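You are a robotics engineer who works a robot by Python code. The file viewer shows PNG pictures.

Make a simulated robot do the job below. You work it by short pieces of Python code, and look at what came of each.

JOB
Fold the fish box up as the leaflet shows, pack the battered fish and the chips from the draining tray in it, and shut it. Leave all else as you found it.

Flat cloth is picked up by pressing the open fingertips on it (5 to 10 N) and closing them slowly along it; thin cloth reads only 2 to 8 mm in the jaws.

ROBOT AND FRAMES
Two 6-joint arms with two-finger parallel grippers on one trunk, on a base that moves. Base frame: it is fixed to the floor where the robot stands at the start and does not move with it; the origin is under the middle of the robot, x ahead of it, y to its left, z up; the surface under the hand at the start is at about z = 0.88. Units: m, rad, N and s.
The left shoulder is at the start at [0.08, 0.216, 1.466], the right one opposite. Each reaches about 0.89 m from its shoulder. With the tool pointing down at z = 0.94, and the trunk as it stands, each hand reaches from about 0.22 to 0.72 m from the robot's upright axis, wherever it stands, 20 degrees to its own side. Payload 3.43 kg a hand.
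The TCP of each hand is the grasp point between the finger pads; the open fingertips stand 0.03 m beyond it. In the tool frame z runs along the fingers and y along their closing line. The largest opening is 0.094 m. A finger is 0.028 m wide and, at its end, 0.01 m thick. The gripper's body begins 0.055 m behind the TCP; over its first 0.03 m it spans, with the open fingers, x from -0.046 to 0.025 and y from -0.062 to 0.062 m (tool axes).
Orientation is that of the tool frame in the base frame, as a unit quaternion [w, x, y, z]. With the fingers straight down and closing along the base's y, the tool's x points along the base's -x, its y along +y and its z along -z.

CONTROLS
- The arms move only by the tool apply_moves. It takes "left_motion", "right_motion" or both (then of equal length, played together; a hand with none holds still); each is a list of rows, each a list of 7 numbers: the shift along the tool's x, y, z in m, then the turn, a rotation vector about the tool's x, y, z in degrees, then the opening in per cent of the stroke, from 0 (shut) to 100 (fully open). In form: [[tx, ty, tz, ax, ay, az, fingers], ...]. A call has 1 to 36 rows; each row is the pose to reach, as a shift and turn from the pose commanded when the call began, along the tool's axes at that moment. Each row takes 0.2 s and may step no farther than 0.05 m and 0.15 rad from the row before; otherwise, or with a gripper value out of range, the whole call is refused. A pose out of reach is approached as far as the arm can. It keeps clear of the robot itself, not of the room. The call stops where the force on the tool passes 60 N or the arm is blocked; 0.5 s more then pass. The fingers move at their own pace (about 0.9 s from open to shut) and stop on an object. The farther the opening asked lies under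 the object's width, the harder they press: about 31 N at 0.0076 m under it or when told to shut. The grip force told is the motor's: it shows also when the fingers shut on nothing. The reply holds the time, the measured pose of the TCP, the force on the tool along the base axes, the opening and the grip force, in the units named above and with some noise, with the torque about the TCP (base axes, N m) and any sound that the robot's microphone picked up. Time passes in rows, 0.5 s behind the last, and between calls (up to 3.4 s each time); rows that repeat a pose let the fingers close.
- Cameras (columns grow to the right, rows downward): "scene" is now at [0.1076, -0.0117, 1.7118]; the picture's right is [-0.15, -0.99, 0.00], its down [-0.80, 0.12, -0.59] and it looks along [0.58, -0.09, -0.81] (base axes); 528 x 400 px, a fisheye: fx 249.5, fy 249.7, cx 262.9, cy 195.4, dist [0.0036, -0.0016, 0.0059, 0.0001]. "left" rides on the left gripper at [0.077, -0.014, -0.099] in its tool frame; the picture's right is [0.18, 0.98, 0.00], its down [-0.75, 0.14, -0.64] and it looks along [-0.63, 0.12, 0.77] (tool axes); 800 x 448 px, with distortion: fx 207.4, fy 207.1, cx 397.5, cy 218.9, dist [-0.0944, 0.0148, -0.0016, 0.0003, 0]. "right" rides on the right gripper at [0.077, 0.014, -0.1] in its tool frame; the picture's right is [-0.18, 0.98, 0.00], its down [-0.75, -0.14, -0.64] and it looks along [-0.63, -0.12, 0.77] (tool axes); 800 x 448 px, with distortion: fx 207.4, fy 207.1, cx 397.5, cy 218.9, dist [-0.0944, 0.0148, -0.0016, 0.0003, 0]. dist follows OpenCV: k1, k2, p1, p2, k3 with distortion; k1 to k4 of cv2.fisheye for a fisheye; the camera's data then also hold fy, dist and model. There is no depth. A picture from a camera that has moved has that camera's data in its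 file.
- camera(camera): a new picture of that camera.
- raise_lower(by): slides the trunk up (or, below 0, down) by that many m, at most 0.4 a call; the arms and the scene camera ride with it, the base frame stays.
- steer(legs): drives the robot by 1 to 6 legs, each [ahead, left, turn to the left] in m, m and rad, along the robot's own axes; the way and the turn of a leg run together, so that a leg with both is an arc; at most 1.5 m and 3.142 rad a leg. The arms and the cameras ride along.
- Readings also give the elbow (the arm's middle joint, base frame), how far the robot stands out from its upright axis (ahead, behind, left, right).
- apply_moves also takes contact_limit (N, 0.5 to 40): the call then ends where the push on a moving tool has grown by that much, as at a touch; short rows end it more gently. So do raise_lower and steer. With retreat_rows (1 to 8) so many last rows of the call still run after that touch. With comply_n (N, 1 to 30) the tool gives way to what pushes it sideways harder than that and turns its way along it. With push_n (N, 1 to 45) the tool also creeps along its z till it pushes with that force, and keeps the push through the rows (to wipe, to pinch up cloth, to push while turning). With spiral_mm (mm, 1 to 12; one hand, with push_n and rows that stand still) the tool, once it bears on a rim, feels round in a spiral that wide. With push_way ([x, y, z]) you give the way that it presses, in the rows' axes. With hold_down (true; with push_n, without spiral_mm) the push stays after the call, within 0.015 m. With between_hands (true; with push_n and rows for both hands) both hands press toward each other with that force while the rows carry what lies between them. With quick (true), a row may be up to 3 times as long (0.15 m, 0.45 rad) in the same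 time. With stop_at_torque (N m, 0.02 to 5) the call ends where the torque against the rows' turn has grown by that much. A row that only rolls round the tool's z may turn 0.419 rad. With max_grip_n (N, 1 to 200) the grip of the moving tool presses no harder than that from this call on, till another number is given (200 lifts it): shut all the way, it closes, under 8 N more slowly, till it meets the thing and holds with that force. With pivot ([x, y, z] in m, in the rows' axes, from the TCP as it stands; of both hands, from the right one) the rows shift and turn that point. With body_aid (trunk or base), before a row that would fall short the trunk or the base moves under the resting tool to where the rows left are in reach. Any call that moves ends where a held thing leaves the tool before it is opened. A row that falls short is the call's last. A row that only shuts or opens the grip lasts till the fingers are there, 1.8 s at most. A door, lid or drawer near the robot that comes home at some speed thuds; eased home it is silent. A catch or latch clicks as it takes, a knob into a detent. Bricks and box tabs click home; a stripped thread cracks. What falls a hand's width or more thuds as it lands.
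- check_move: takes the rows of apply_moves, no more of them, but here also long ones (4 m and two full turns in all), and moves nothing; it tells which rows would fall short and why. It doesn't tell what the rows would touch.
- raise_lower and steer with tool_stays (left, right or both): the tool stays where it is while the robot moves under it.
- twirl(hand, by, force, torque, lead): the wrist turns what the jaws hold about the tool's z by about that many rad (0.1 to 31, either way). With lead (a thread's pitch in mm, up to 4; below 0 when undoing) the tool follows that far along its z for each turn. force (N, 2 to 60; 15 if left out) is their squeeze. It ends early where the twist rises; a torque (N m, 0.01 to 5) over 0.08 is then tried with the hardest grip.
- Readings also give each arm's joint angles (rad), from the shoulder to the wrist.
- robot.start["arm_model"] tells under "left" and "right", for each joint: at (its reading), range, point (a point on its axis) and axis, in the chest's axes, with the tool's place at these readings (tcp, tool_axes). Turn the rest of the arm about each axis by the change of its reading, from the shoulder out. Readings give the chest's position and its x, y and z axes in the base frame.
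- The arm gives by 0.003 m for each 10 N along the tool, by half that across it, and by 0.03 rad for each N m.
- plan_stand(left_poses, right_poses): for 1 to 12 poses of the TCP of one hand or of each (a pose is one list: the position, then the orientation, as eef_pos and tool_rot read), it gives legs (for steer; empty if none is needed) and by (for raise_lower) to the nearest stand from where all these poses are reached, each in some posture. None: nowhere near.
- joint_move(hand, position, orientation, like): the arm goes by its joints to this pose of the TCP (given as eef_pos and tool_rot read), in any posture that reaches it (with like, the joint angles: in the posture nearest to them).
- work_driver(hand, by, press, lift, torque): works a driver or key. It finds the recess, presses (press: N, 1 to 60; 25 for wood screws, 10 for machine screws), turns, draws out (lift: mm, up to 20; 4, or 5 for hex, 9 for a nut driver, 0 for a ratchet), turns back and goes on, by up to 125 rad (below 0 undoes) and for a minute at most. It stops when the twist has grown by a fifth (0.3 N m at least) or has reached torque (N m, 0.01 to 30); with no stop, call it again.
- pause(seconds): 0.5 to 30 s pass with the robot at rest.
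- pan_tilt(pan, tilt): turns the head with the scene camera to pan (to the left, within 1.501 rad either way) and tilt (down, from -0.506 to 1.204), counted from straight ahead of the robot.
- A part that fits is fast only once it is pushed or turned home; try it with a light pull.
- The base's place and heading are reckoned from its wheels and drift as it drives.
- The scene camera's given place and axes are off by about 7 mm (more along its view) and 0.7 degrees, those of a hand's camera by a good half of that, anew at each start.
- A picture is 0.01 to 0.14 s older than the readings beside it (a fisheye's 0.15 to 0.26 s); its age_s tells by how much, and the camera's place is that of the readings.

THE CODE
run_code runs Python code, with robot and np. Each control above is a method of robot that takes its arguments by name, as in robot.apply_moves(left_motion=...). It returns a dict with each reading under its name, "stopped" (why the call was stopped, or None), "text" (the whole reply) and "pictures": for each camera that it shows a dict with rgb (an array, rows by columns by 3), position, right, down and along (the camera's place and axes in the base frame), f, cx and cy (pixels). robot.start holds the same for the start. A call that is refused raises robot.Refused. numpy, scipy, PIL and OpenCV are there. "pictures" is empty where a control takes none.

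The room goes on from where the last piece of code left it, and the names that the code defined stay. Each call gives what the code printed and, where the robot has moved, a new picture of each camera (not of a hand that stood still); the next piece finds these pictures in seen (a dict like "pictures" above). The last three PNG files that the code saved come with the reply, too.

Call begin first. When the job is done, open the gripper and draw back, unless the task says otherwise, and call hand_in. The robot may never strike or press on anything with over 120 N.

Request:
begin()

```text
The code runs in /workdir/runs/start0.
clock: 0.0
left_eef_pos: [0.5585, 0.1848, 1.0442]
left_tool_rot: [-0.001, 0.001, 1.0, 0.0]
left_force: [0.2, 0.8, -0.1]
left_ft_torque: [-0.03, 0.01, -0.01]
left_width: 0.0939
left_finger_force: 0.0
left_joint angles: [-0.065, 0.403, 0.0, 1.607, 0.0, -2.011, 0.065]
left_elbow: [0.2566, 0.2003, 1.1492]
right_eef_pos: [0.5552, -0.3114, 1.0445]
right_tool_rot: [0.001, 0.0, 1.0, -0.001]
right_force: [-0.4, -0.9, 0.0]
right_ft_torque: [-0.01, 0.01, 0.01]
right_width: 0.0939
right_finger_force: 0.1
right_joint angles: [0.199, 0.422, 0.0, 1.587, 0.0, -2.011, -0.199]
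right_elbow: [0.257, -0.25, 1.1484]
trunk travel left (down, up): [-0.797, 0.043]
robot x, y, heading: [0.0008, -0.0015, -0.003]
stands out: [0.605, 0.332, 0.307, 0.374]
chest position: [0.0007, -0.0, 1.465]
chest axes: [[1.0, 0.0, -0.0003], [0.0, 1.0, 0.0], [0.0003, 0.0, 1.0]]
head pan, tilt: [-0.15, 0.941]
at 0 s; pictures: scene, right, left
```

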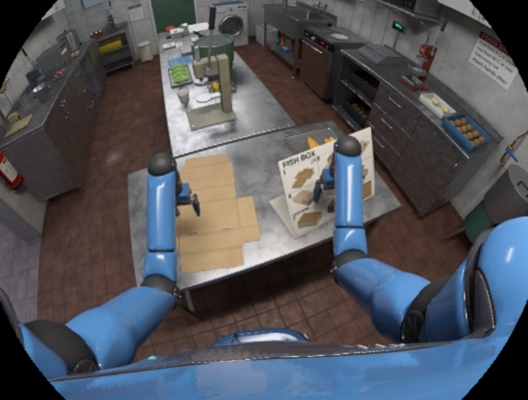

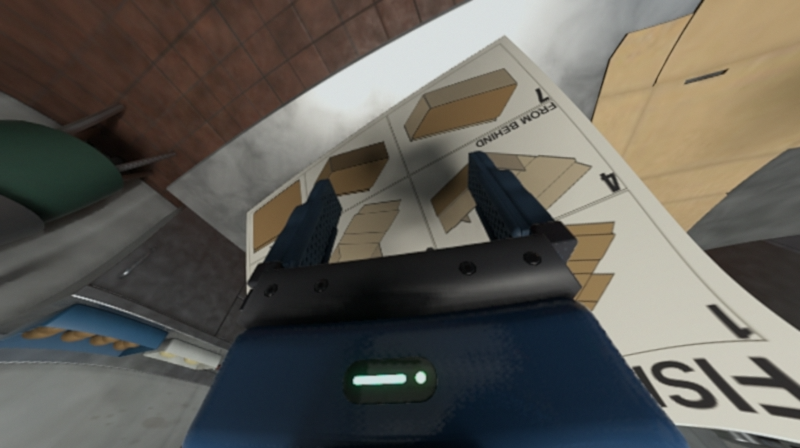

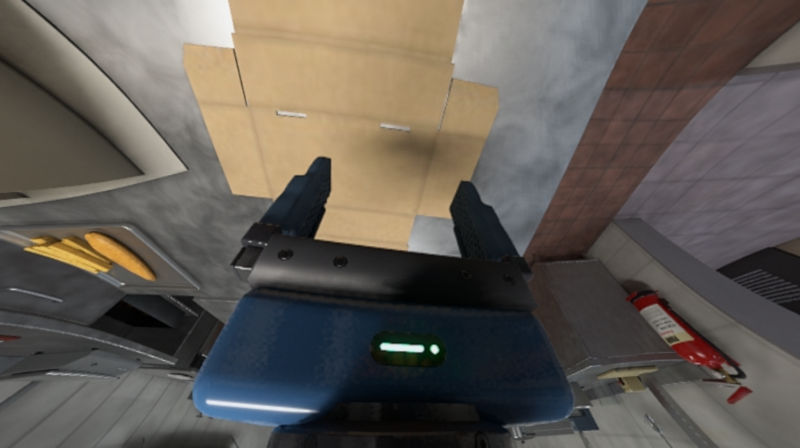

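```python
import cv2, json
from PIL import Image
print(robot.start.keys())
print(robot.start['arm_model'])
for k,v in robot.start['pictures'].items():
    print(k,{a:(b if a!='rgb' else b.shape) for a,b in v.items()})
p=robot.start['pictures']
Image.fromarray(p['scene']['rgb']).crop((100,90,420,310)).resize((1280,880),Image.LANCZOS).save('a.png')
Image.fromarray(p['right']['rgb'][::-1,::-1]).resize((1600,896),Image.LANCZOS).save('b.png')
Image.fromarray(p['left']['rgb'][::-1,::-1]).resize((1600,896),Image.LANCZOS).save('c.png')
```

```text
dict_keys(['stopped', 'text', 'clock', 'left_eef_pos', 'left_tool_rot', 'left_force', 'left_ft_torque', 'left_width', 'left_finger_force', 'left_joint angles', 'left_elbow', 'right_eef_pos', 'right_tool_rot', 'right_force', 'right_ft_torque', 'right_width', 'right_finger_force', 'right_joint angles', 'right_elbow', 'trunk travel left (down, up)', 'robot x, y, heading', 'stands out', 'chest position', 'chest axes', 'head pan, tilt', 'pictures', 'arm_model'])
{'left': {'at': [-0.06458, 0.40369, 0.0, 1.60727, 0.0, -2.0101, 0.0644], 'range': [[-1.8675, 1.8675], [-1.15192, 2.16421], [0.0, 0.0], [0.03491, 2.56563], [-2.86234, 2.86234], [-2.00713, 2.00713], [-3.00197, 3.00197]], 'point': [[0.0796, 0.2157, 0.1021], [0.0796, 0.2157, 0.0002], [0.1222, 0.2129, -0.0998], [0.2557, 0.2043, -0.3185], [0.3632, 0.1974, -0.3087], [0.5581, 0.1848, -0.2166], [0.5582, 0.1848, -0.2866]], 'axis': [[-0.0003, 0.0, 1.0], [-0.0645, -0.9979, 0.0], [0.0, 0.0, 0.0], [-0.0645, -0.9979, 0.0], [-0.9027, 0.0583, -0.4262], [-0.0644, -0.9979, 0.0], [-0.0011, 0.0, 1.0]], 'slides': [False, False, False, False, False, False, False], 'tcp': [0.5583, 0.1848, -0.4216], 'tool_axes': [[-1.0, 0.0, -0.0011], [0.0, 1.0, 0.0], [0.0011, 0.0, -1.0]]}, 'right': {'at': [0.19984, 0.42324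, 0.0, 1.58685, 0.0, -2.0101, -0.19984], 'range': [[-1.8675, 1.8675], [-1.15192, 2.16421], [0.0, 0.0], [0.03491, 2.56563], [-2.86234, 2.86234], [-2.00713, 2.00713], [-3.00197, 3.00197]], 'point': [[0.0796, -0.2156, 0.1021], [0.0796, -0.2156, 0.0002], [0.1234, -0.2244, -0.0989], [0.2587, -0.2518, -0.315], [0.3642, -0.2732, -0.3052], [0.5557, -0.312, -0.2133], [0.5558, -0.312, -0.2833]], 'axis': [[0.0003, 0.0, -1.0], [-0.1985, -0.9801, 0.0], [0.0, 0.0, 0.0], [-0.1985, -0.9801, 0.0], [0.8869, -0.1796, 0.4255], [-0.1985, -0.9801, 0.0], [0.0003, -0.0001, -1.0]], 'slides': [False, False, False, False, False, False, False], 'tcp': [0.5558, -0.312, -0.4183], 'tool_axes': [[-1.0, 0.0, -0.0003], [0.0, 1.0, -0.0001], [0.0003, -0.0001, -1.0]]}}
scene {'position': array([ 0.1076, -0.0117,  1.7118]), 'right': array([-0.1494, -0.9888,  0.    ]), 'down': array([-0.7988,  0.1207, -0.5894]), 'along': array([ 0.5828, -0.0881, -0.8078]), 'f': 249.5, 'cx': 262.9, 'cy': 195.4, 'fy': 249.7, 'dist': array([ 0.0036, -0.0016,  0.0059,  0.0001]), 'model': 'fisheye', 'age_s': 0.211, 'rgb': (400, 528, 3)}
right {'position': array([ 0.4804, -0.2985,  1.1456]), 'right': array([ 1.841e-01,  9.829e-01, -4.000e-04]), 'down': array([ 0.754 , -0.141 ,  0.6415]), 'along': array([ 0.6306, -0.1183, -0.7671]), 'f': 207.4, 'cx': 397.5, 'cy': 218.9, 'fy': 207.1, 'dist': array([-0.0944,  0.0148, -0.0016,  0.0003,  0.    ]), 'model': 'radial', 'age_s': 0.034, 'rgb': (448, 800, 3)}
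left {'position': array([0.4807, 0.1701, 1.143 ]), 'right': array([-1.836e-01,  9.830e-01, -5.000e-04]), 'down': array([0.7532, 0.1409, 0.6426]), 'along': array([ 0.6317,  0.1177, -0.7663]), 'f': 207.4, 'cx': 397.5, 'cy': 218.9, 'fy': 207.1, 'dist': array([-0.0944,  0.0148, -0.0016,  0.0003,  0.    ]), 'model': 'radial', 'age_s': 0.027, 'rgb': (448, 800, 3)}
at 0 s; pictures: a.png, b.png, c.png
```

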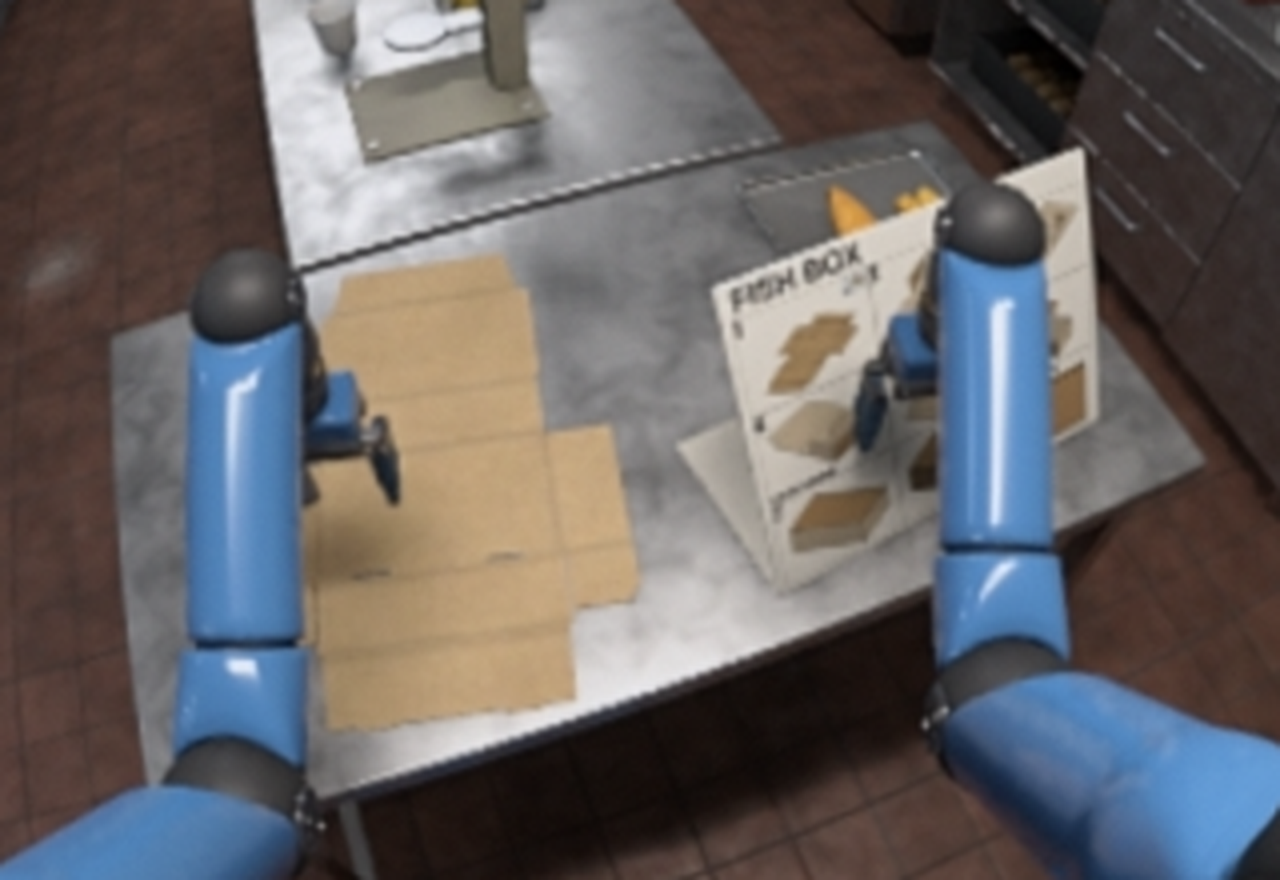

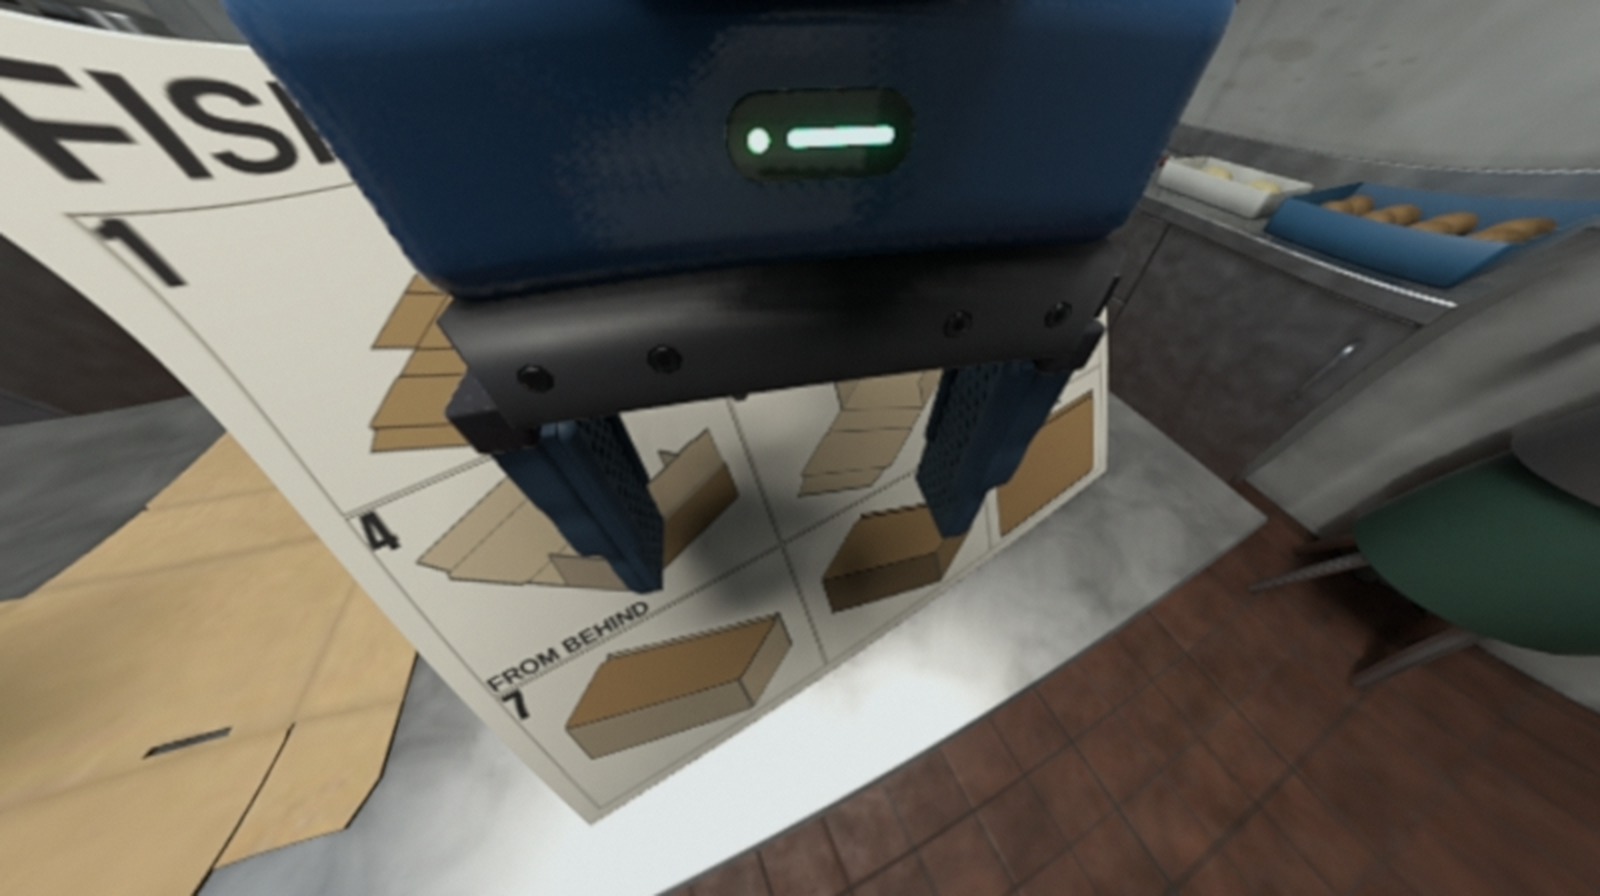

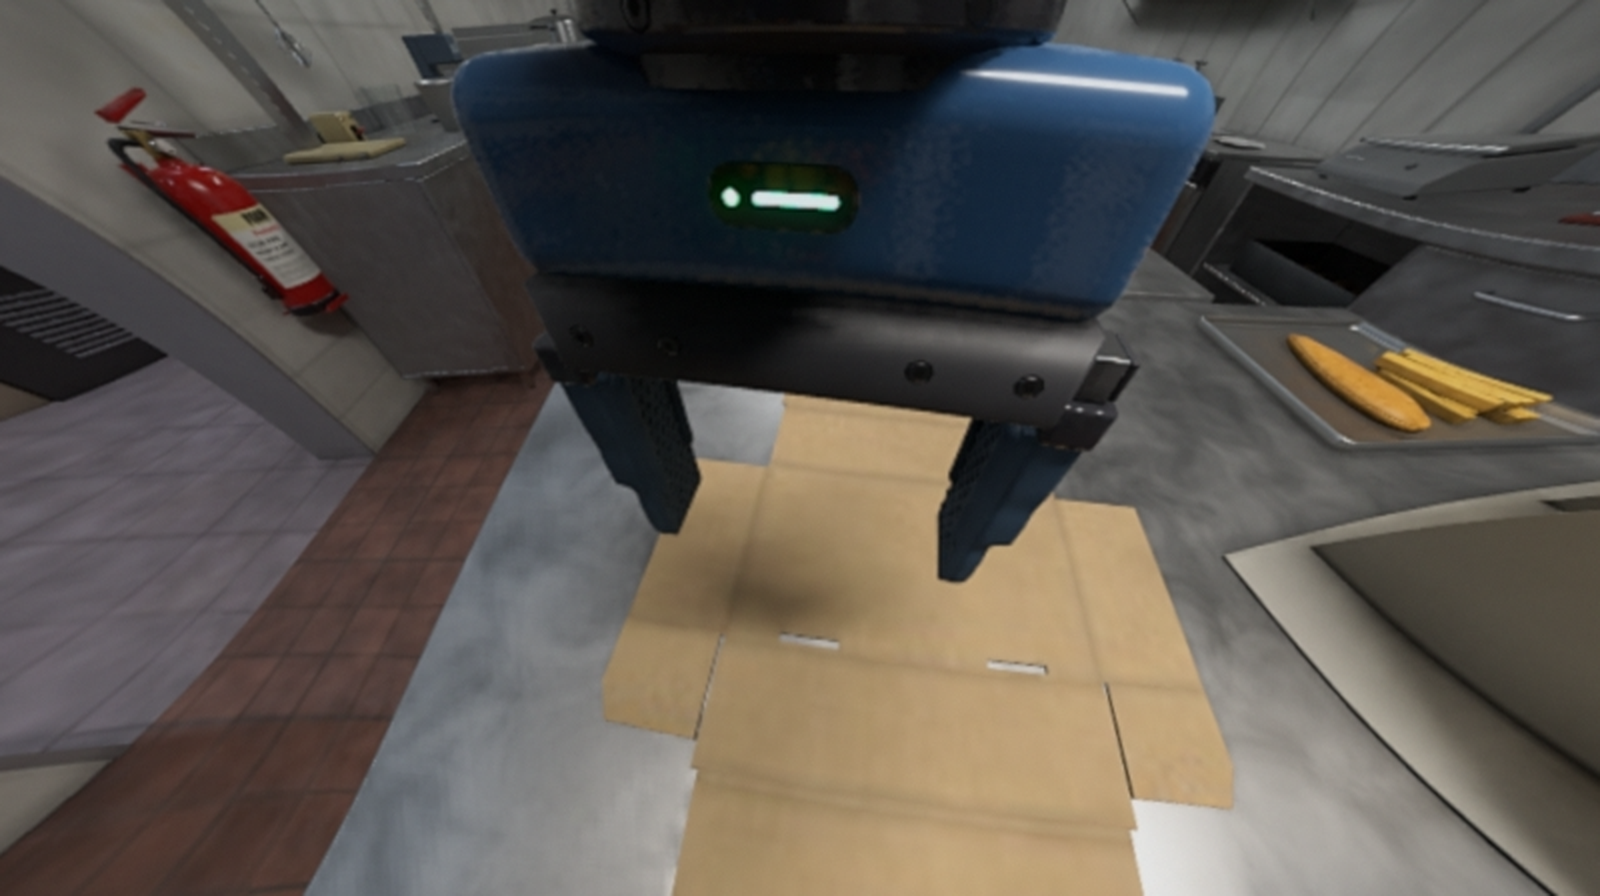

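```python
from scipy.spatial.transform import Rotation as Rot
from scipy.spatial.transform import Slerp
np.set_printoptions(precision=4,suppress=True,linewidth=150)
def q2R(q): return Rot.from_quat([q[1],q[2],q[3],q[0]]).as_matrix()
def R2q(R):
    q=Rot.from_matrix(R).as_quat(); return [q[3],q[0],q[1],q[2]]
def Kof(c): return np.array([[c['f'],0,c['cx']],[0,c.get('fy',c['f']),c['cy']],[0,0,1.]])
def Rcam(c): return np.stack([c['right'],c['down'],c['along']],1)
def ray(c,u,v):
    if c.get('model')=='fisheye':
        n=cv2.fisheye.undistortPoints(np.array([[[u,v]]],float),Kof(c),np.array(c['dist']))[0,0]
    else:
        n=cv2.undistortPointsIter(np.array([[[u,v]]],float),Kof(c),np.array(c['dist']),None,None,(cv2.TERM_CRITERIA_COUNT|cv2.TERM_CRITERIA_EPS,200,1e-9))[0,0]
    d=Rcam(c)@np.array([n[0],n[1],1.]); return d/np.linalg.norm(d)
def onz(c,u,v,z=0.88):
    d=ray(c,u,v); p=np.array(c['position']); return p+d*(z-p[2])/d[2]
def proj(c,P):
    P=np.atleast_2d(np.array(P,float)); X=(P-c['position'])@Rcam(c)
    if c.get('model')=='fisheye':
        r=np.hypot(X[:,0],X[:,1]); th=np.arctan2(r,X[:,2]); k=c['dist']
        td=th*(1+k[0]*th**2+k[1]*th**4+k[2]*th**6+k[3]*th**8)
        s=td/np.maximum(r,1e-12); x=X[:,0]*s;y=X[:,1]*s
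    else:
        z=np.where(X[:,2]>1e-3,X[:,2],np.nan)
        a=X[:,0]/z;b=X[:,1]/z;k=c['dist'];r2=a*a+b*b
        r2=np.where(r2<9,r2,np.nan)
        g=1+k[0]*r2+k[1]*r2**2+k[4]*r2**3
        x=a*g+2*k[2]*a*b+k[3]*(r2+2*a*a); y=b*g+k[2]*(r2+2*b*b)+2*k[3]*a*b
    return np.stack([c['f']*x+c['cx'],c.get('fy',c['f'])*y+c['cy']],1)
def tri(obs):
    A=np.zeros((3,3));b=np.zeros(3)
    for c,u,v in obs:
        d=ray(c,u,v);M=np.eye(3)-np.outer(d,d);A+=M;b+=M@c['position']
    P=np.linalg.solve(A,b)
    return P,[float(np.linalg.norm(np.cross(P-c['position'],ray(c,u,v)))) for c,u,v in obs]
def warp(c,o,ex,ey,w,h,res=0.0005):
    # picture of plane: origin o top-left, ex to the right, ey down
    W=int(w/res);H=int(h/res)
    uu,vv=np.meshgrid(np.arange(W),np.arange(H))
    P=np.array(o)+uu.reshape(-1,1)*res*np.array(ex)+vv.reshape(-1,1)*res*np.array(ey)
    m=np.nan_to_num(proj(c,P),nan=-10).astype(np.float32).reshape(H,W,2)
    return cv2.remap(c['rgb'],m[...,0],m[...,1],cv2.INTER_CUBIC)
def top(c,x0,x1,y0,y1,z=0.88,res=0.0005,grid=0.05):
    im=warp(c,[x1,y1,z],[0,-1,0],[-1,0,0],y1-y0,x1-x0,res).copy()
    if grid:
        ov=im.copy()
        for x in np.arange(np.ceil(x0/grid)*grid,x1,grid):
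            v=int(round((x1-x)/res)); cv2.line(ov,(0,v),(im.shape[1],v),(0,255,255),1); cv2.putText(im,'%.2f'%x,(2,v-2),0,0.45,(255,0,0),1);cv2.putText(ov,'%.2f'%x,(2,v-2),0,0.45,(255,0,0),1)
        for y in np.arange(np.ceil(y0/grid)*grid,y1,grid):
            u=int(round((y1-y)/res)); cv2.line(ov,(u,0),(u,im.shape[0]),(0,255,255),1); cv2.putText(im,'%.2f'%y,(u+2,12),0,0.45,(255,0,0),1);cv2.putText(ov,'%.2f'%y,(u+2,12),0,0.45,(255,0,0),1)
        im=cv2.addWeighted(im,0.75,ov,0.25,0)
    return im
def save(im,n): Image.fromarray(im).save(n)
P0=robot.start['pictures']
sc=P0['scene']
def s4(u,v): return (100+u/4-0.375,90+v/4-0.375)
def f2(u,v): return (799-(u/2-0.25),447-(v/2-0.25))
print('leaf bl',tri([(sc,*s4(781,590)),(P0['right'],*f2(592,825))]))
print('leaf br',tri([(sc,*s4(1100,420)),(P0['right'],*f2(1107,470))]))
print('leaf back',tri([(sc,*s4(679,443)),(P0['left'],*f2(1226,556))]))
print('1',tri([(sc,*s4(737,330)),(P0['right'],*f2(150,255))]))
print('table corner',tri([(sc,*s4(1203,462)),(P0['right'],*f2(1266,519))]))
print('slot',tri([(sc,*s4(505,555)),(P0['left'],*f2(1017,666)),(P0['right'],*f2(188,742))]))
save(top(sc,0.25,1.1,-0.7,0.5,res=0.001),'a.png')
save(top(P0['left'],0.3,0.8,-0.1,0.45),'b.png')
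```

```text
leaf bl (array([ 0.4854, -0.1917,  0.8969]), [0.007164816200519901, 0.007164816200520012])
leaf br (array([ 0.6371, -0.5924,  0.8803]), [0.00048579466402584847, 0.0004857946640258495])
leaf back (array([ 0.6693, -0.124 ,  0.8809]), [0.007491707801243478, 0.007491707801243531])
1 (array([ 0.6129, -0.1536,  1.1134]), [0.006312140064991003, 0.006312140064990919])
table corner (array([ 0.562 , -0.6982,  0.8831]), [0.0004954501980404234, 0.0004954501980404236])
slot (array([0.5601, 0.0565, 0.8848]), [0.0111341551866158, 0.0019546398538940963, 0.009321715341476008])
at 0 s; pictures: a.png, b.png
```

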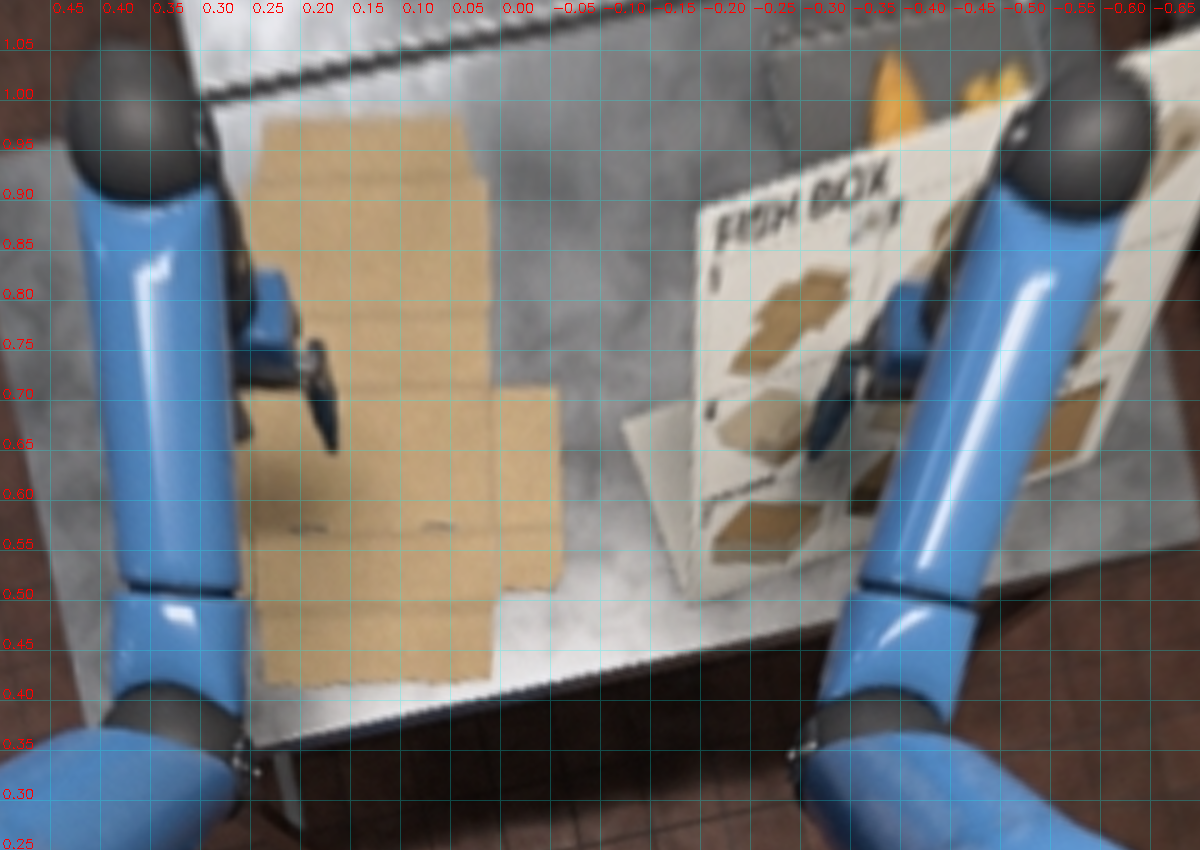

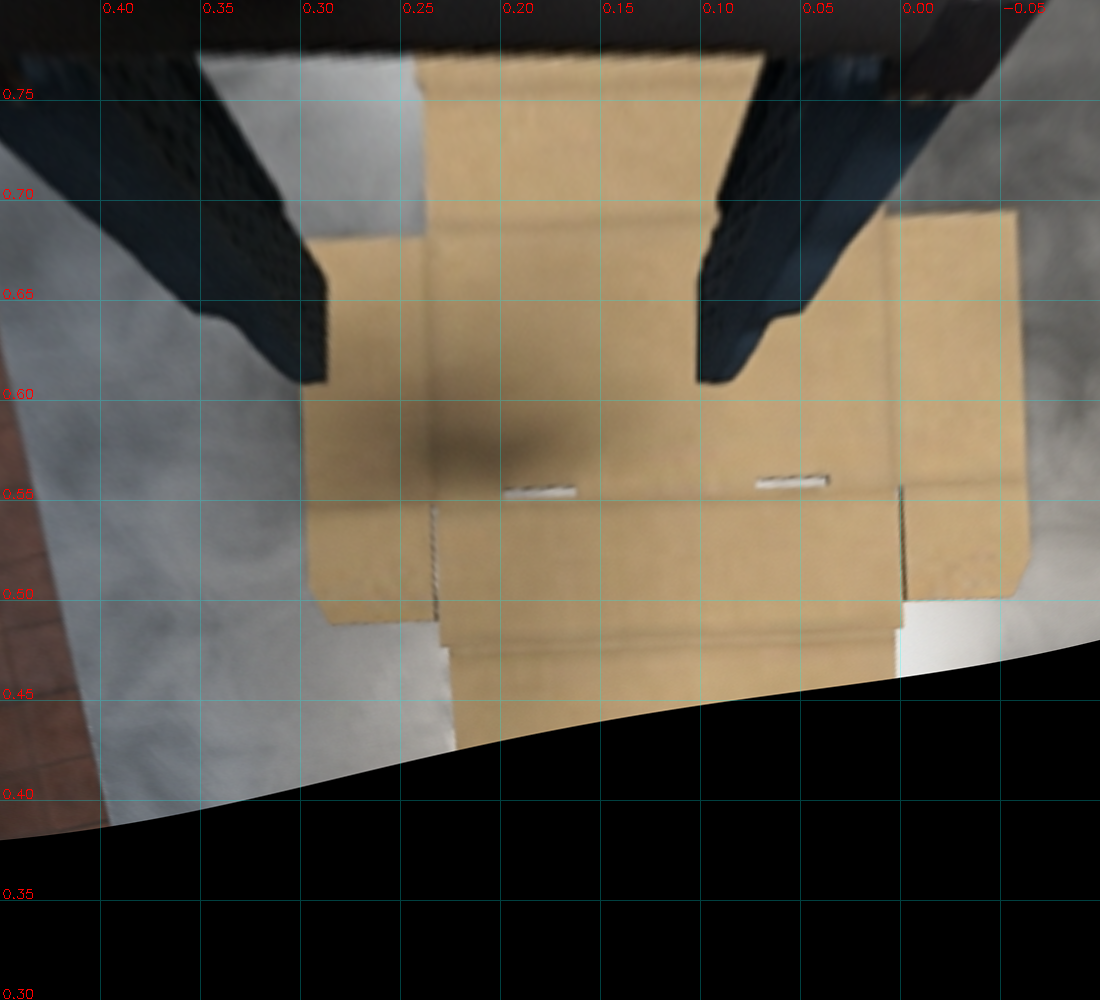

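```python
H=('left','right')
last=dict(robot.start)
cmd={h:[np.array(last[h+'_eef_pos'],float),q2R(last[h+'_tool_rot']),100.] for h in H}
RD=np.array([[-1.,0,0],[0,1,0],[0,0,-1]])
def Rz(d): return Rot.from_euler('z',d,degrees=True).as_matrix()
def Ry(d): return Rot.from_euler('y',d,degrees=True).as_matrix()
def Rx(d): return Rot.from_euler('x',d,degrees=True).as_matrix()
def ori(yaw=0,pitch=0,roll=0):
    # pitch>0: fingers tip from down toward heading yaw ; roll about tool z
    return Rz(yaw)@Ry(-pitch)@RD@Rz(roll)
def meas(h): return np.array(last[h+'_eef_pos'],float),q2R(last[h+'_tool_rot'])
def sync(h):
    p,R=meas(h); cmd[h][0]=p; cmd[h][1]=R
def upd(r):
    for k,v in r.items():
        if k!='pictures': last[k]=v
def interp(p0,R0,g0,p1,R1,g1,n):
    rv=Rot.from_matrix(R0.T@R1).as_rotvec()
    return [(p0+(p1-p0)*t,R0@Rot.from_rotvec(rv*t).as_matrix(),g1) for t in np.arange(1,n+1)/n]
def nsteps(p0,R0,p1,R1,dp,da):
    a=np.linalg.norm(Rot.from_matrix(R0.T@R1).as_rotvec())
    return max(1,int(np.ceil(max(np.linalg.norm(p1-p0)/dp,a/da)-1e-9)))
def torows(h,poses):
    p0,R0,_=cmd[h]
    return [[*map(float,R0.T@(p-p0)),*map(float,Rot.from_matrix(R0.T@R).as_rotvec(degrees=True)),float(g)] for p,R,g in poses]
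def status(hs=H):
    for h in hs:
        p,R=meas(h)
        e=np.degrees(np.linalg.norm(Rot.from_matrix(cmd[h][1].T@R).as_rotvec()))
        print(' ',h,'p',p,'err mm',np.round((p-cmd[h][0])*1000,1),'deg %.1f'%e,'F',last[h+'_force'],'w',last[h+'_width'],'gf',last[h+'_finger_force'])
def extra(r):
    skip=('clock','left_','right_','trunk travel','robot x','stands out','chest','head pan')
    return ' | '.join(l for l in r['text'].split('\n') if l.strip() and not l.startswith(skip))
def play(L=None,R=None,quiet=False,**kw):
    seqs={h:s for h,s in (('left',L),('right',R)) if s}
    n=max(len(s) for s in seqs.values())
    for h in seqs: seqs[h]=list(seqs[h])+[seqs[h][-1]]*(n-len(seqs[h]))
    for i in range(0,n,36):
        a={h+'_motion':torows(h,s[i:i+36]) for h,s in seqs.items()}
        r=robot.apply_moves(**a,**kw); upd(r)
        ex=extra(r)
        if ex and not quiet: print('  >',ex)
        for h,s in seqs.items():
            e=s[i:i+36][-1]; cmd[h]=[np.array(e[0]),np.array(e[1]),e[2]]
            if r['stopped'] or 'short' in ex or kw.get('push_n') or kw.get('comply_n'): sync(h)
        if r['stopped']:
            print('STOPPED',r['stopped']); break
    if not quiet: status(seqs.keys())
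    return r
def path(h,wps,dp=0.03,da=0.11,start=None):
    p,R,g=start if start is not None else cmd[h]; out=[]
    for w in wps:
        w=list(w)+[None]*(3-len(w))
        p1=p if w[0] is None else np.array(w[0],float); R1=R if w[1] is None else w[1]; g1=g if w[2] is None else w[2]
        out+=interp(p,R,g,p1,R1,g1,nsteps(p,R,p1,R1,dp,da)); p,R,g=p1,R1,g1
    return out
def go(h,*wps,dp=0.03,da=0.11,**kw):
    s=path(h,wps,dp,da)
    return play(**{'L' if h=='left' else 'R':s},**kw)
def chk(h,*wps):
    s=path(h,wps,0.5,1.0)
    r=robot.check_move(**{h+'_motion':torows(h,s)}); print(r['text'])
# kinematics
AM=robot.start['arm_model']
def fk(h,q,chest=None):
    m=AM[h]; T=np.eye(4); pts=[]
    for i in range(7):
        a=np.array(m['axis'][i]); pt=np.array(m['point'][i])
        pts.append((T@np.r_[pt,1])[:3])
        if np.linalg.norm(a)<0.5: continue
        Rj=Rot.from_rotvec(a/np.linalg.norm(a)*(q[i]-m['at'][i])).as_matrix()
        Tj=np.eye(4);Tj[:3,:3]=Rj;Tj[:3,3]=pt-Rj@pt; T=T@Tj
    cp=np.array(last['chest position']) if chest is None else np.array(chest[0]); cR=np.array(last['chest axes']).T if chest is None else chest[1]
    p=cp+cR@(T@np.r_[m['tcp'],1])[:3]; R=cR@T[:3,:3]@np.array(m['tool_axes']).T
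    return p,R,[cp+cR@x for x in pts]
print(fk('right',last['right_joint angles'])[:2])
chk('right',([0.45,-0.35,1.044],),([0.36,-0.45,1.06],ori(20,40)))
```

```text
(array([ 0.5558, -0.3115,  1.046 ]), array([[-1.    ,  0.    , -0.002 ],
       [-0.    ,  1.    ,  0.0003],
       [ 0.002 ,  0.0003, -1.    ]]))
right hand would fall short: row 1, 2 (row 1: joint 5 at its end (1 is at the shoulder); short by 0.108 m and 0.0 rad; another posture of the arm reaches the last pose; with body_aid the robot looks for a place from which the rows are in reach)
at 0 s; pictures: scene
```

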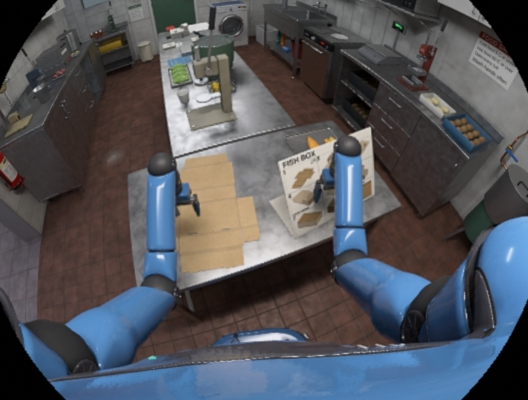

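```python
from scipy.optimize import least_squares
JI=[0,1,3,4,5,6]
def ik(h,p,R,q0=None,chest=None,bounded=False):
    q0=np.array(last[h+'_joint angles'] if q0 is None else q0,float)
    def f(x):
        q=np.zeros(7);q[JI]=x; pp,RR,_=fk(h,q,chest)
        return np.r_[pp-p,0.2*Rot.from_matrix(RR.T@R).as_rotvec()]
    s=least_squares(f,q0[JI],method='lm')
    q=np.zeros(7);q[JI]=s.x
    rg=np.array(AM[h]['range']); mar=np.minimum(q-rg[:,0],rg[:,1]-q); mar[2]=9
    return q,float(np.linalg.norm(s.fun)),mar
def sim(h,seq,q0=None,chest=None,every=1,show=True):
    q=q0; worst=(9,None,None); emax=0; jump=0
    for i,(p,R,g) in enumerate(seq):
        qn,e,m=ik(h,p,R,q,chest)
        if q is not None: jump=max(jump,np.abs(qn-np.array(q)).max())
        q=qn
        emax=max(emax,e)
        if m.min()<worst[0]: worst=(round(float(m.min()),3),i,int(m.argmin()))
    if show: print(h,'rows',len(seq),'worst margin,row,joint',worst,'err %.4f'%emax,'jump %.2f'%jump,'q end',np.round(q,2))
    return q
s=path('right',[([0.53,-0.32,1.044],ori(0,12)),([0.45,-0.37,1.05],ori(8,30)),([0.38,-0.44,1.06],ori(20,45))])
sim('right',s)
print(robot.check_move(right_motion=torows('right',s))['text'])
```

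```text
right rows 10 worst margin,row,joint (0.061, 0, 5) err 0.0000 jump 0.14 q end [ 1.03 -0.06  0.    2.07  0.79 -1.76 -1.12]
every row is in reach
at 0 s; pictures: scene
```

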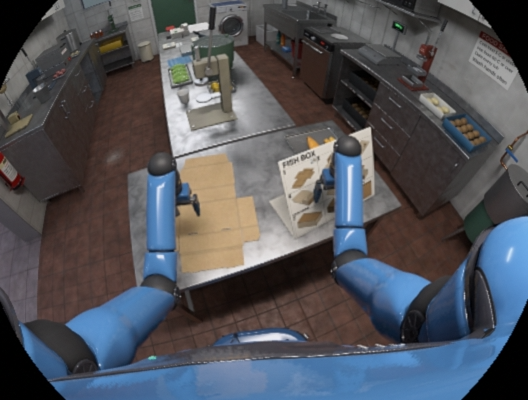

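```python
r=play(R=s)
print(r['text'])
c=r['pictures']['right']
Image.fromarray(c['rgb'][::-1,::-1]).resize((1600,896),Image.LANCZOS).save('a.png')
Image.fromarray(r['pictures']['scene']['rgb']).crop((250,100,410,250)).resize((1120,1050),Image.LANCZOS).save('b.png')
```

```text
> right joints allow a turn about the tool's z of: [4.014, -1.745]
  right p [ 0.3789 -0.441   1.0627] err mm [-1.1 -1.   2.7] deg 0.1 F [-1.0, -0.1, 0.2] w 0.0939 gf 0.1
clock: 2.5
left_eef_pos: [0.5583, 0.1846, 1.0443]
left_tool_rot: [-0.001, 0.001, 1.0, 0.0]
left_force: [0.2, 0.0, -0.2]
left_ft_torque: [-0.01, 0.01, 0.02]
left_width: 0.0939
left_finger_force: 0.1
left_joint angles: [-0.065, 0.403, 0.0, 1.606, 0.0, -2.011, 0.065]
left_elbow: [0.2566, 0.2003, 1.1492]
right_eef_pos: [0.3789, -0.441, 1.0627]
right_tool_rot: [0.377, -0.161, 0.91, 0.067]
right_force: [-1.0, -0.1, 0.2]
right_ft_torque: [0.01, 0.01, -0.02]
right_width: 0.0939
right_finger_force: 0.1
right_joint angles: [1.033, -0.052, 0.0, 2.075, 0.787, -1.763, -1.119]
right_elbow: [0.0876, -0.2325, 1.1012]
right joints allow a turn about the tool's z of: [4.014, -1.745]
trunk travel left (down, up): [-0.797, 0.043]
robot x, y, heading: [0.0008, -0.0015, -0.003]
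stands out: [0.605, 0.332, 0.307, 0.552]
chest position: [-0.0007, -0.0011, 1.4661]
chest axes: [[1.0, 0.0, 0.0], [0.0, 1.0, 0.0004], [0.0, -0.0004, 1.0]]
head pan, tilt: [-0.15, 0.941]
Traceback (most recent call last):
  File "code5", line 4, in <module>
    c=r['pictures']['right']
      ~~~~~~~~~~~~~^^^^^^^^^
KeyError: 'right'
at 2 s; pictures: scene, right
```

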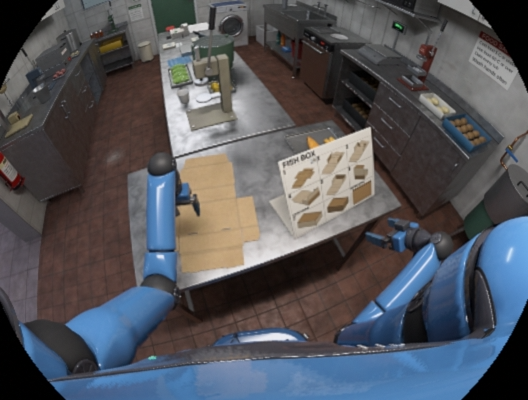

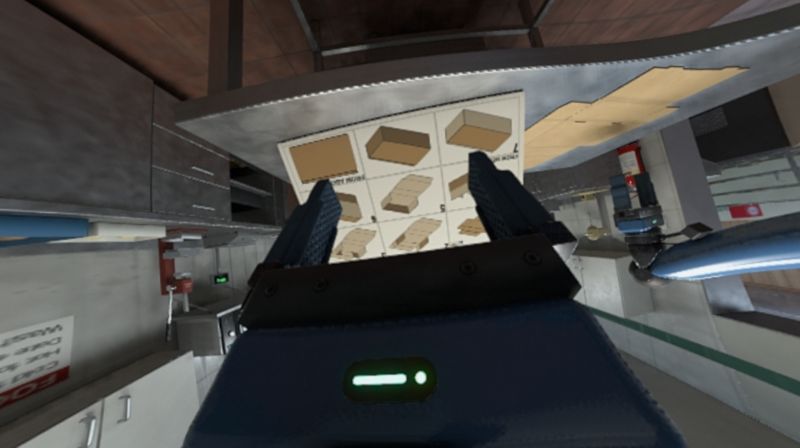

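```python
def cam(n):
    r=robot.camera(camera=n); return r['pictures'][n]
def extra(r):
    skip=('clock','left_','right_','trunk travel','robot x','stands out','chest','head pan','left joints','right joints')
    return ' | '.join(l for l in r['text'].split('\n') if l.strip() and not l.startswith(skip))
def big(c,n,box=None,k=2,flip=True):
    im=c['rgb']
    if box: im=im[box[1]:box[3],box[0]:box[2]]
    if flip: im=im[::-1,::-1]
    Image.fromarray(im).resize((int(im.shape[1]*k),int(im.shape[0]*k)),Image.LANCZOS).save(n)
c1=seen['right']; s1=seen['scene']
bl=tri([(c1,524,90),(P0['right'],*f2(592,825))]);br=tri([(c1,278,143),(P0['right'],*f2(1107,470))])
print(bl,br)
big(s1,'a.png',(265,115,385,245),8,False)
big(c1,'b.png',(250,70,560,280),5)
```

```text
(array([ 0.481 , -0.1905,  0.878 ]), [0.0019169255704906028, 0.0019169255704907038]) (array([ 0.6325, -0.5841,  0.8839]), [0.002790820423354449, 0.0027908204233548922])
at 2 s; pictures: a.png, b.png
```

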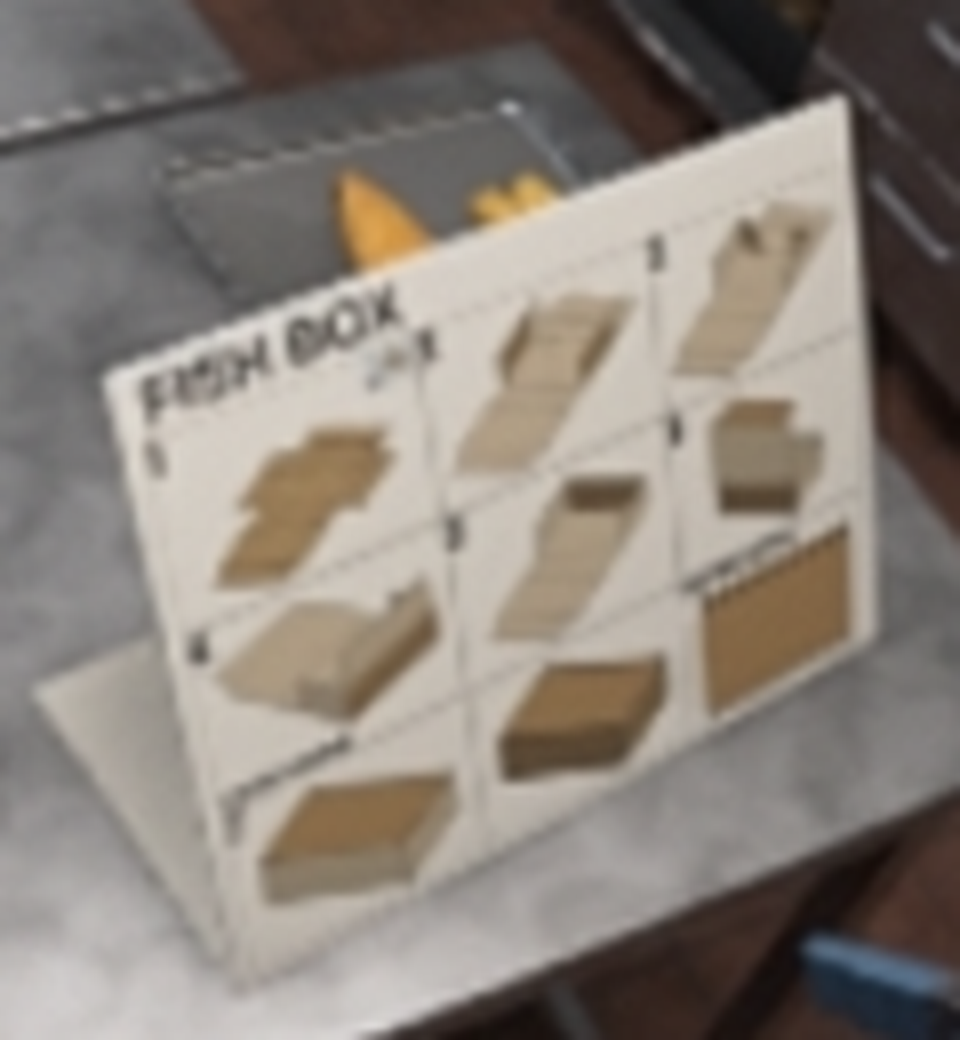

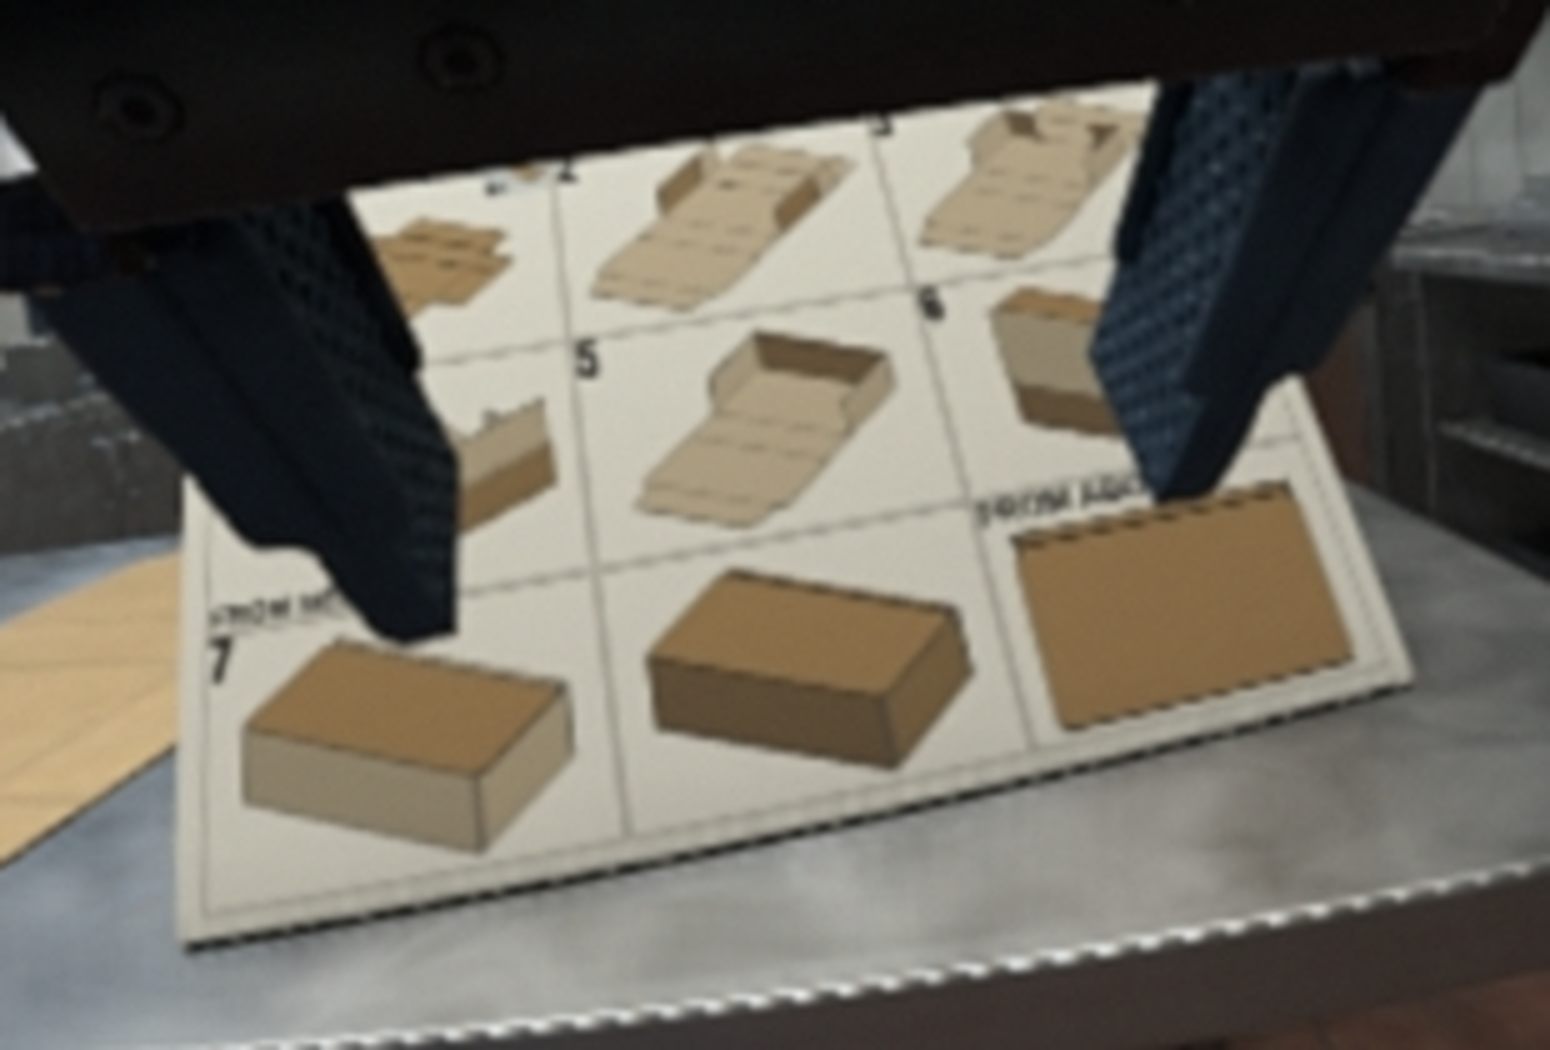

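```python
m=tri([(c1,441,165),(P0['right'],*f2(783,545))]);print(m)
m2=tri([(c1,560-205/5-.5,280-630/5-.5),(P0['right'],*f2(492,693))]);print(m2)
LB=np.array([0.481,-0.19,0.88]); LX=np.array([0.359,-0.933,0]); LN=np.array([0.933,0.359,0])
for P in (m[0],m2[0]): print((P-LB)@LN,P[2]-0.88,np.degrees(np.arctan2((P-LB)@LN,P[2]-0.88)))
for t in (20,25,30):
    LU=LN*np.sin(np.radians(t))+np.array([0,0,1])*np.cos(np.radians(t))
    print(t,proj(s1,[LB+0.297*LU,LB+0.297*LU+0.42*LX,LB,LB+0.42*LX]))
print(265+105/8,115+378/8,265+845/8,115+97/8,265+238/8,115+992/8,265+878/8,115+632/8)
```

```text
(array([ 0.578 , -0.3062,  0.9605]), [0.0004576150355230143, 0.0004576150355230625])
(array([ 0.5311, -0.178 ,  0.9614]), [0.001698243735186369, 0.0016982437351863993])
0.04881551944305377 0.08046191886072318 31.244810092232754
0.051048191195231164 0.08137709507595081 32.1002201331784
20 [[286.5618 173.241 ]
 [378.1616 133.5495]
 [295.4429 241.6229]
 [373.0082 196.0158]]
25 [[282.0286 170.217 ]
 [373.0433 131.7891]
 [295.4429 241.6229]
 [373.0082 196.0158]]
30 [[277.8587 167.9988]
 [368.0973 130.6488]
 [295.4429 241.6229]
 [373.0082 196.0158]]
278.125 162.25 370.625 127.125 294.75 239.0 374.75 194.0
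at 2 s; pictures: none, as the robot has not moved
```

```python
LU=LN*0.5+np.array([0,0,1])*0.866
Rv=ori(21,58)
def vp(a,b): return LB+a*LX+b*LU-Rv@np.array([0.03,0.014,0.07])
wps=[(vp(0.21,0.22)-0.05*LN,Rv)]+[(vp(a,b),Rv) for a,b in [(0.08,0.22),(0.21,0.22),(0.34,0.22),(0.34,0.135),(0.21,0.135),(0.08,0.135)]]
s=path('right',wps); sim('right',s)
print(robot.check_move(right_motion=torows('right',path('right',wps,1,1)))['text'])
print([w[0] for w in wps])
```

```text
right rows 36 worst margin,row,joint (0.296, 0, 5) err 0.0000 jump 0.12 q end [ 0.37 -0.09  0.    1.98  0.68 -1.13 -0.78]
every row is in reach
[array([ 0.5768, -0.393 ,  1.1331]), array([ 0.5768, -0.2538,  1.1331]), array([ 0.6235, -0.3751,  1.1331]), array([ 0.6701, -0.4964,  1.1331]), array([ 0.6305, -0.5116,  1.0594]), array([ 0.5838, -0.3903,  1.0594]), array([ 0.5371, -0.2691,  1.0594])]
at 2 s; pictures: scene
```

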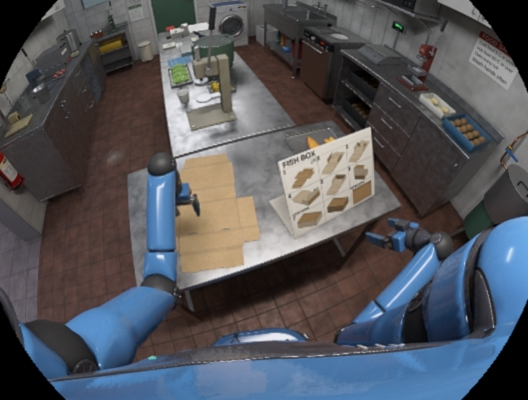

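```python
go('right',wps[0])
views=[]
for w in wps[1:]:
    go('right',w,quiet=True); views.append(cam('right'))
status(['right'])
ab=[(0.08,0.22),(0.21,0.22),(0.34,0.22),(0.34,0.135),(0.21,0.135),(0.08,0.135)]
ims=[warp(c,LB+(a-0.08)*LX+(b+0.055)*LU,LX,-LU,0.16,0.11,0.0002) for c,(a,b) in zip(views,ab)]
save(np.hstack([ims[0],ims[1]]),'a.png');save(np.hstack([ims[2],ims[5]]),'b.png');save(np.hstack([ims[4],ims[3]]),'c.png')
```

```text
right p [ 0.5776 -0.3926  1.1349] err mm [0.8 0.4 1.8] deg 0.6 F [0.1, -0.3, -0.5] w 0.0939 gf 0.1
  right p [ 0.5376 -0.2702  1.0608] err mm [ 0.5 -1.1  1.4] deg 0.5 F [0.5, 0.9, 0.4] w 0.0939 gf 0.1
at 13 s; pictures: scene, right, a.png, b.png, c.png
```

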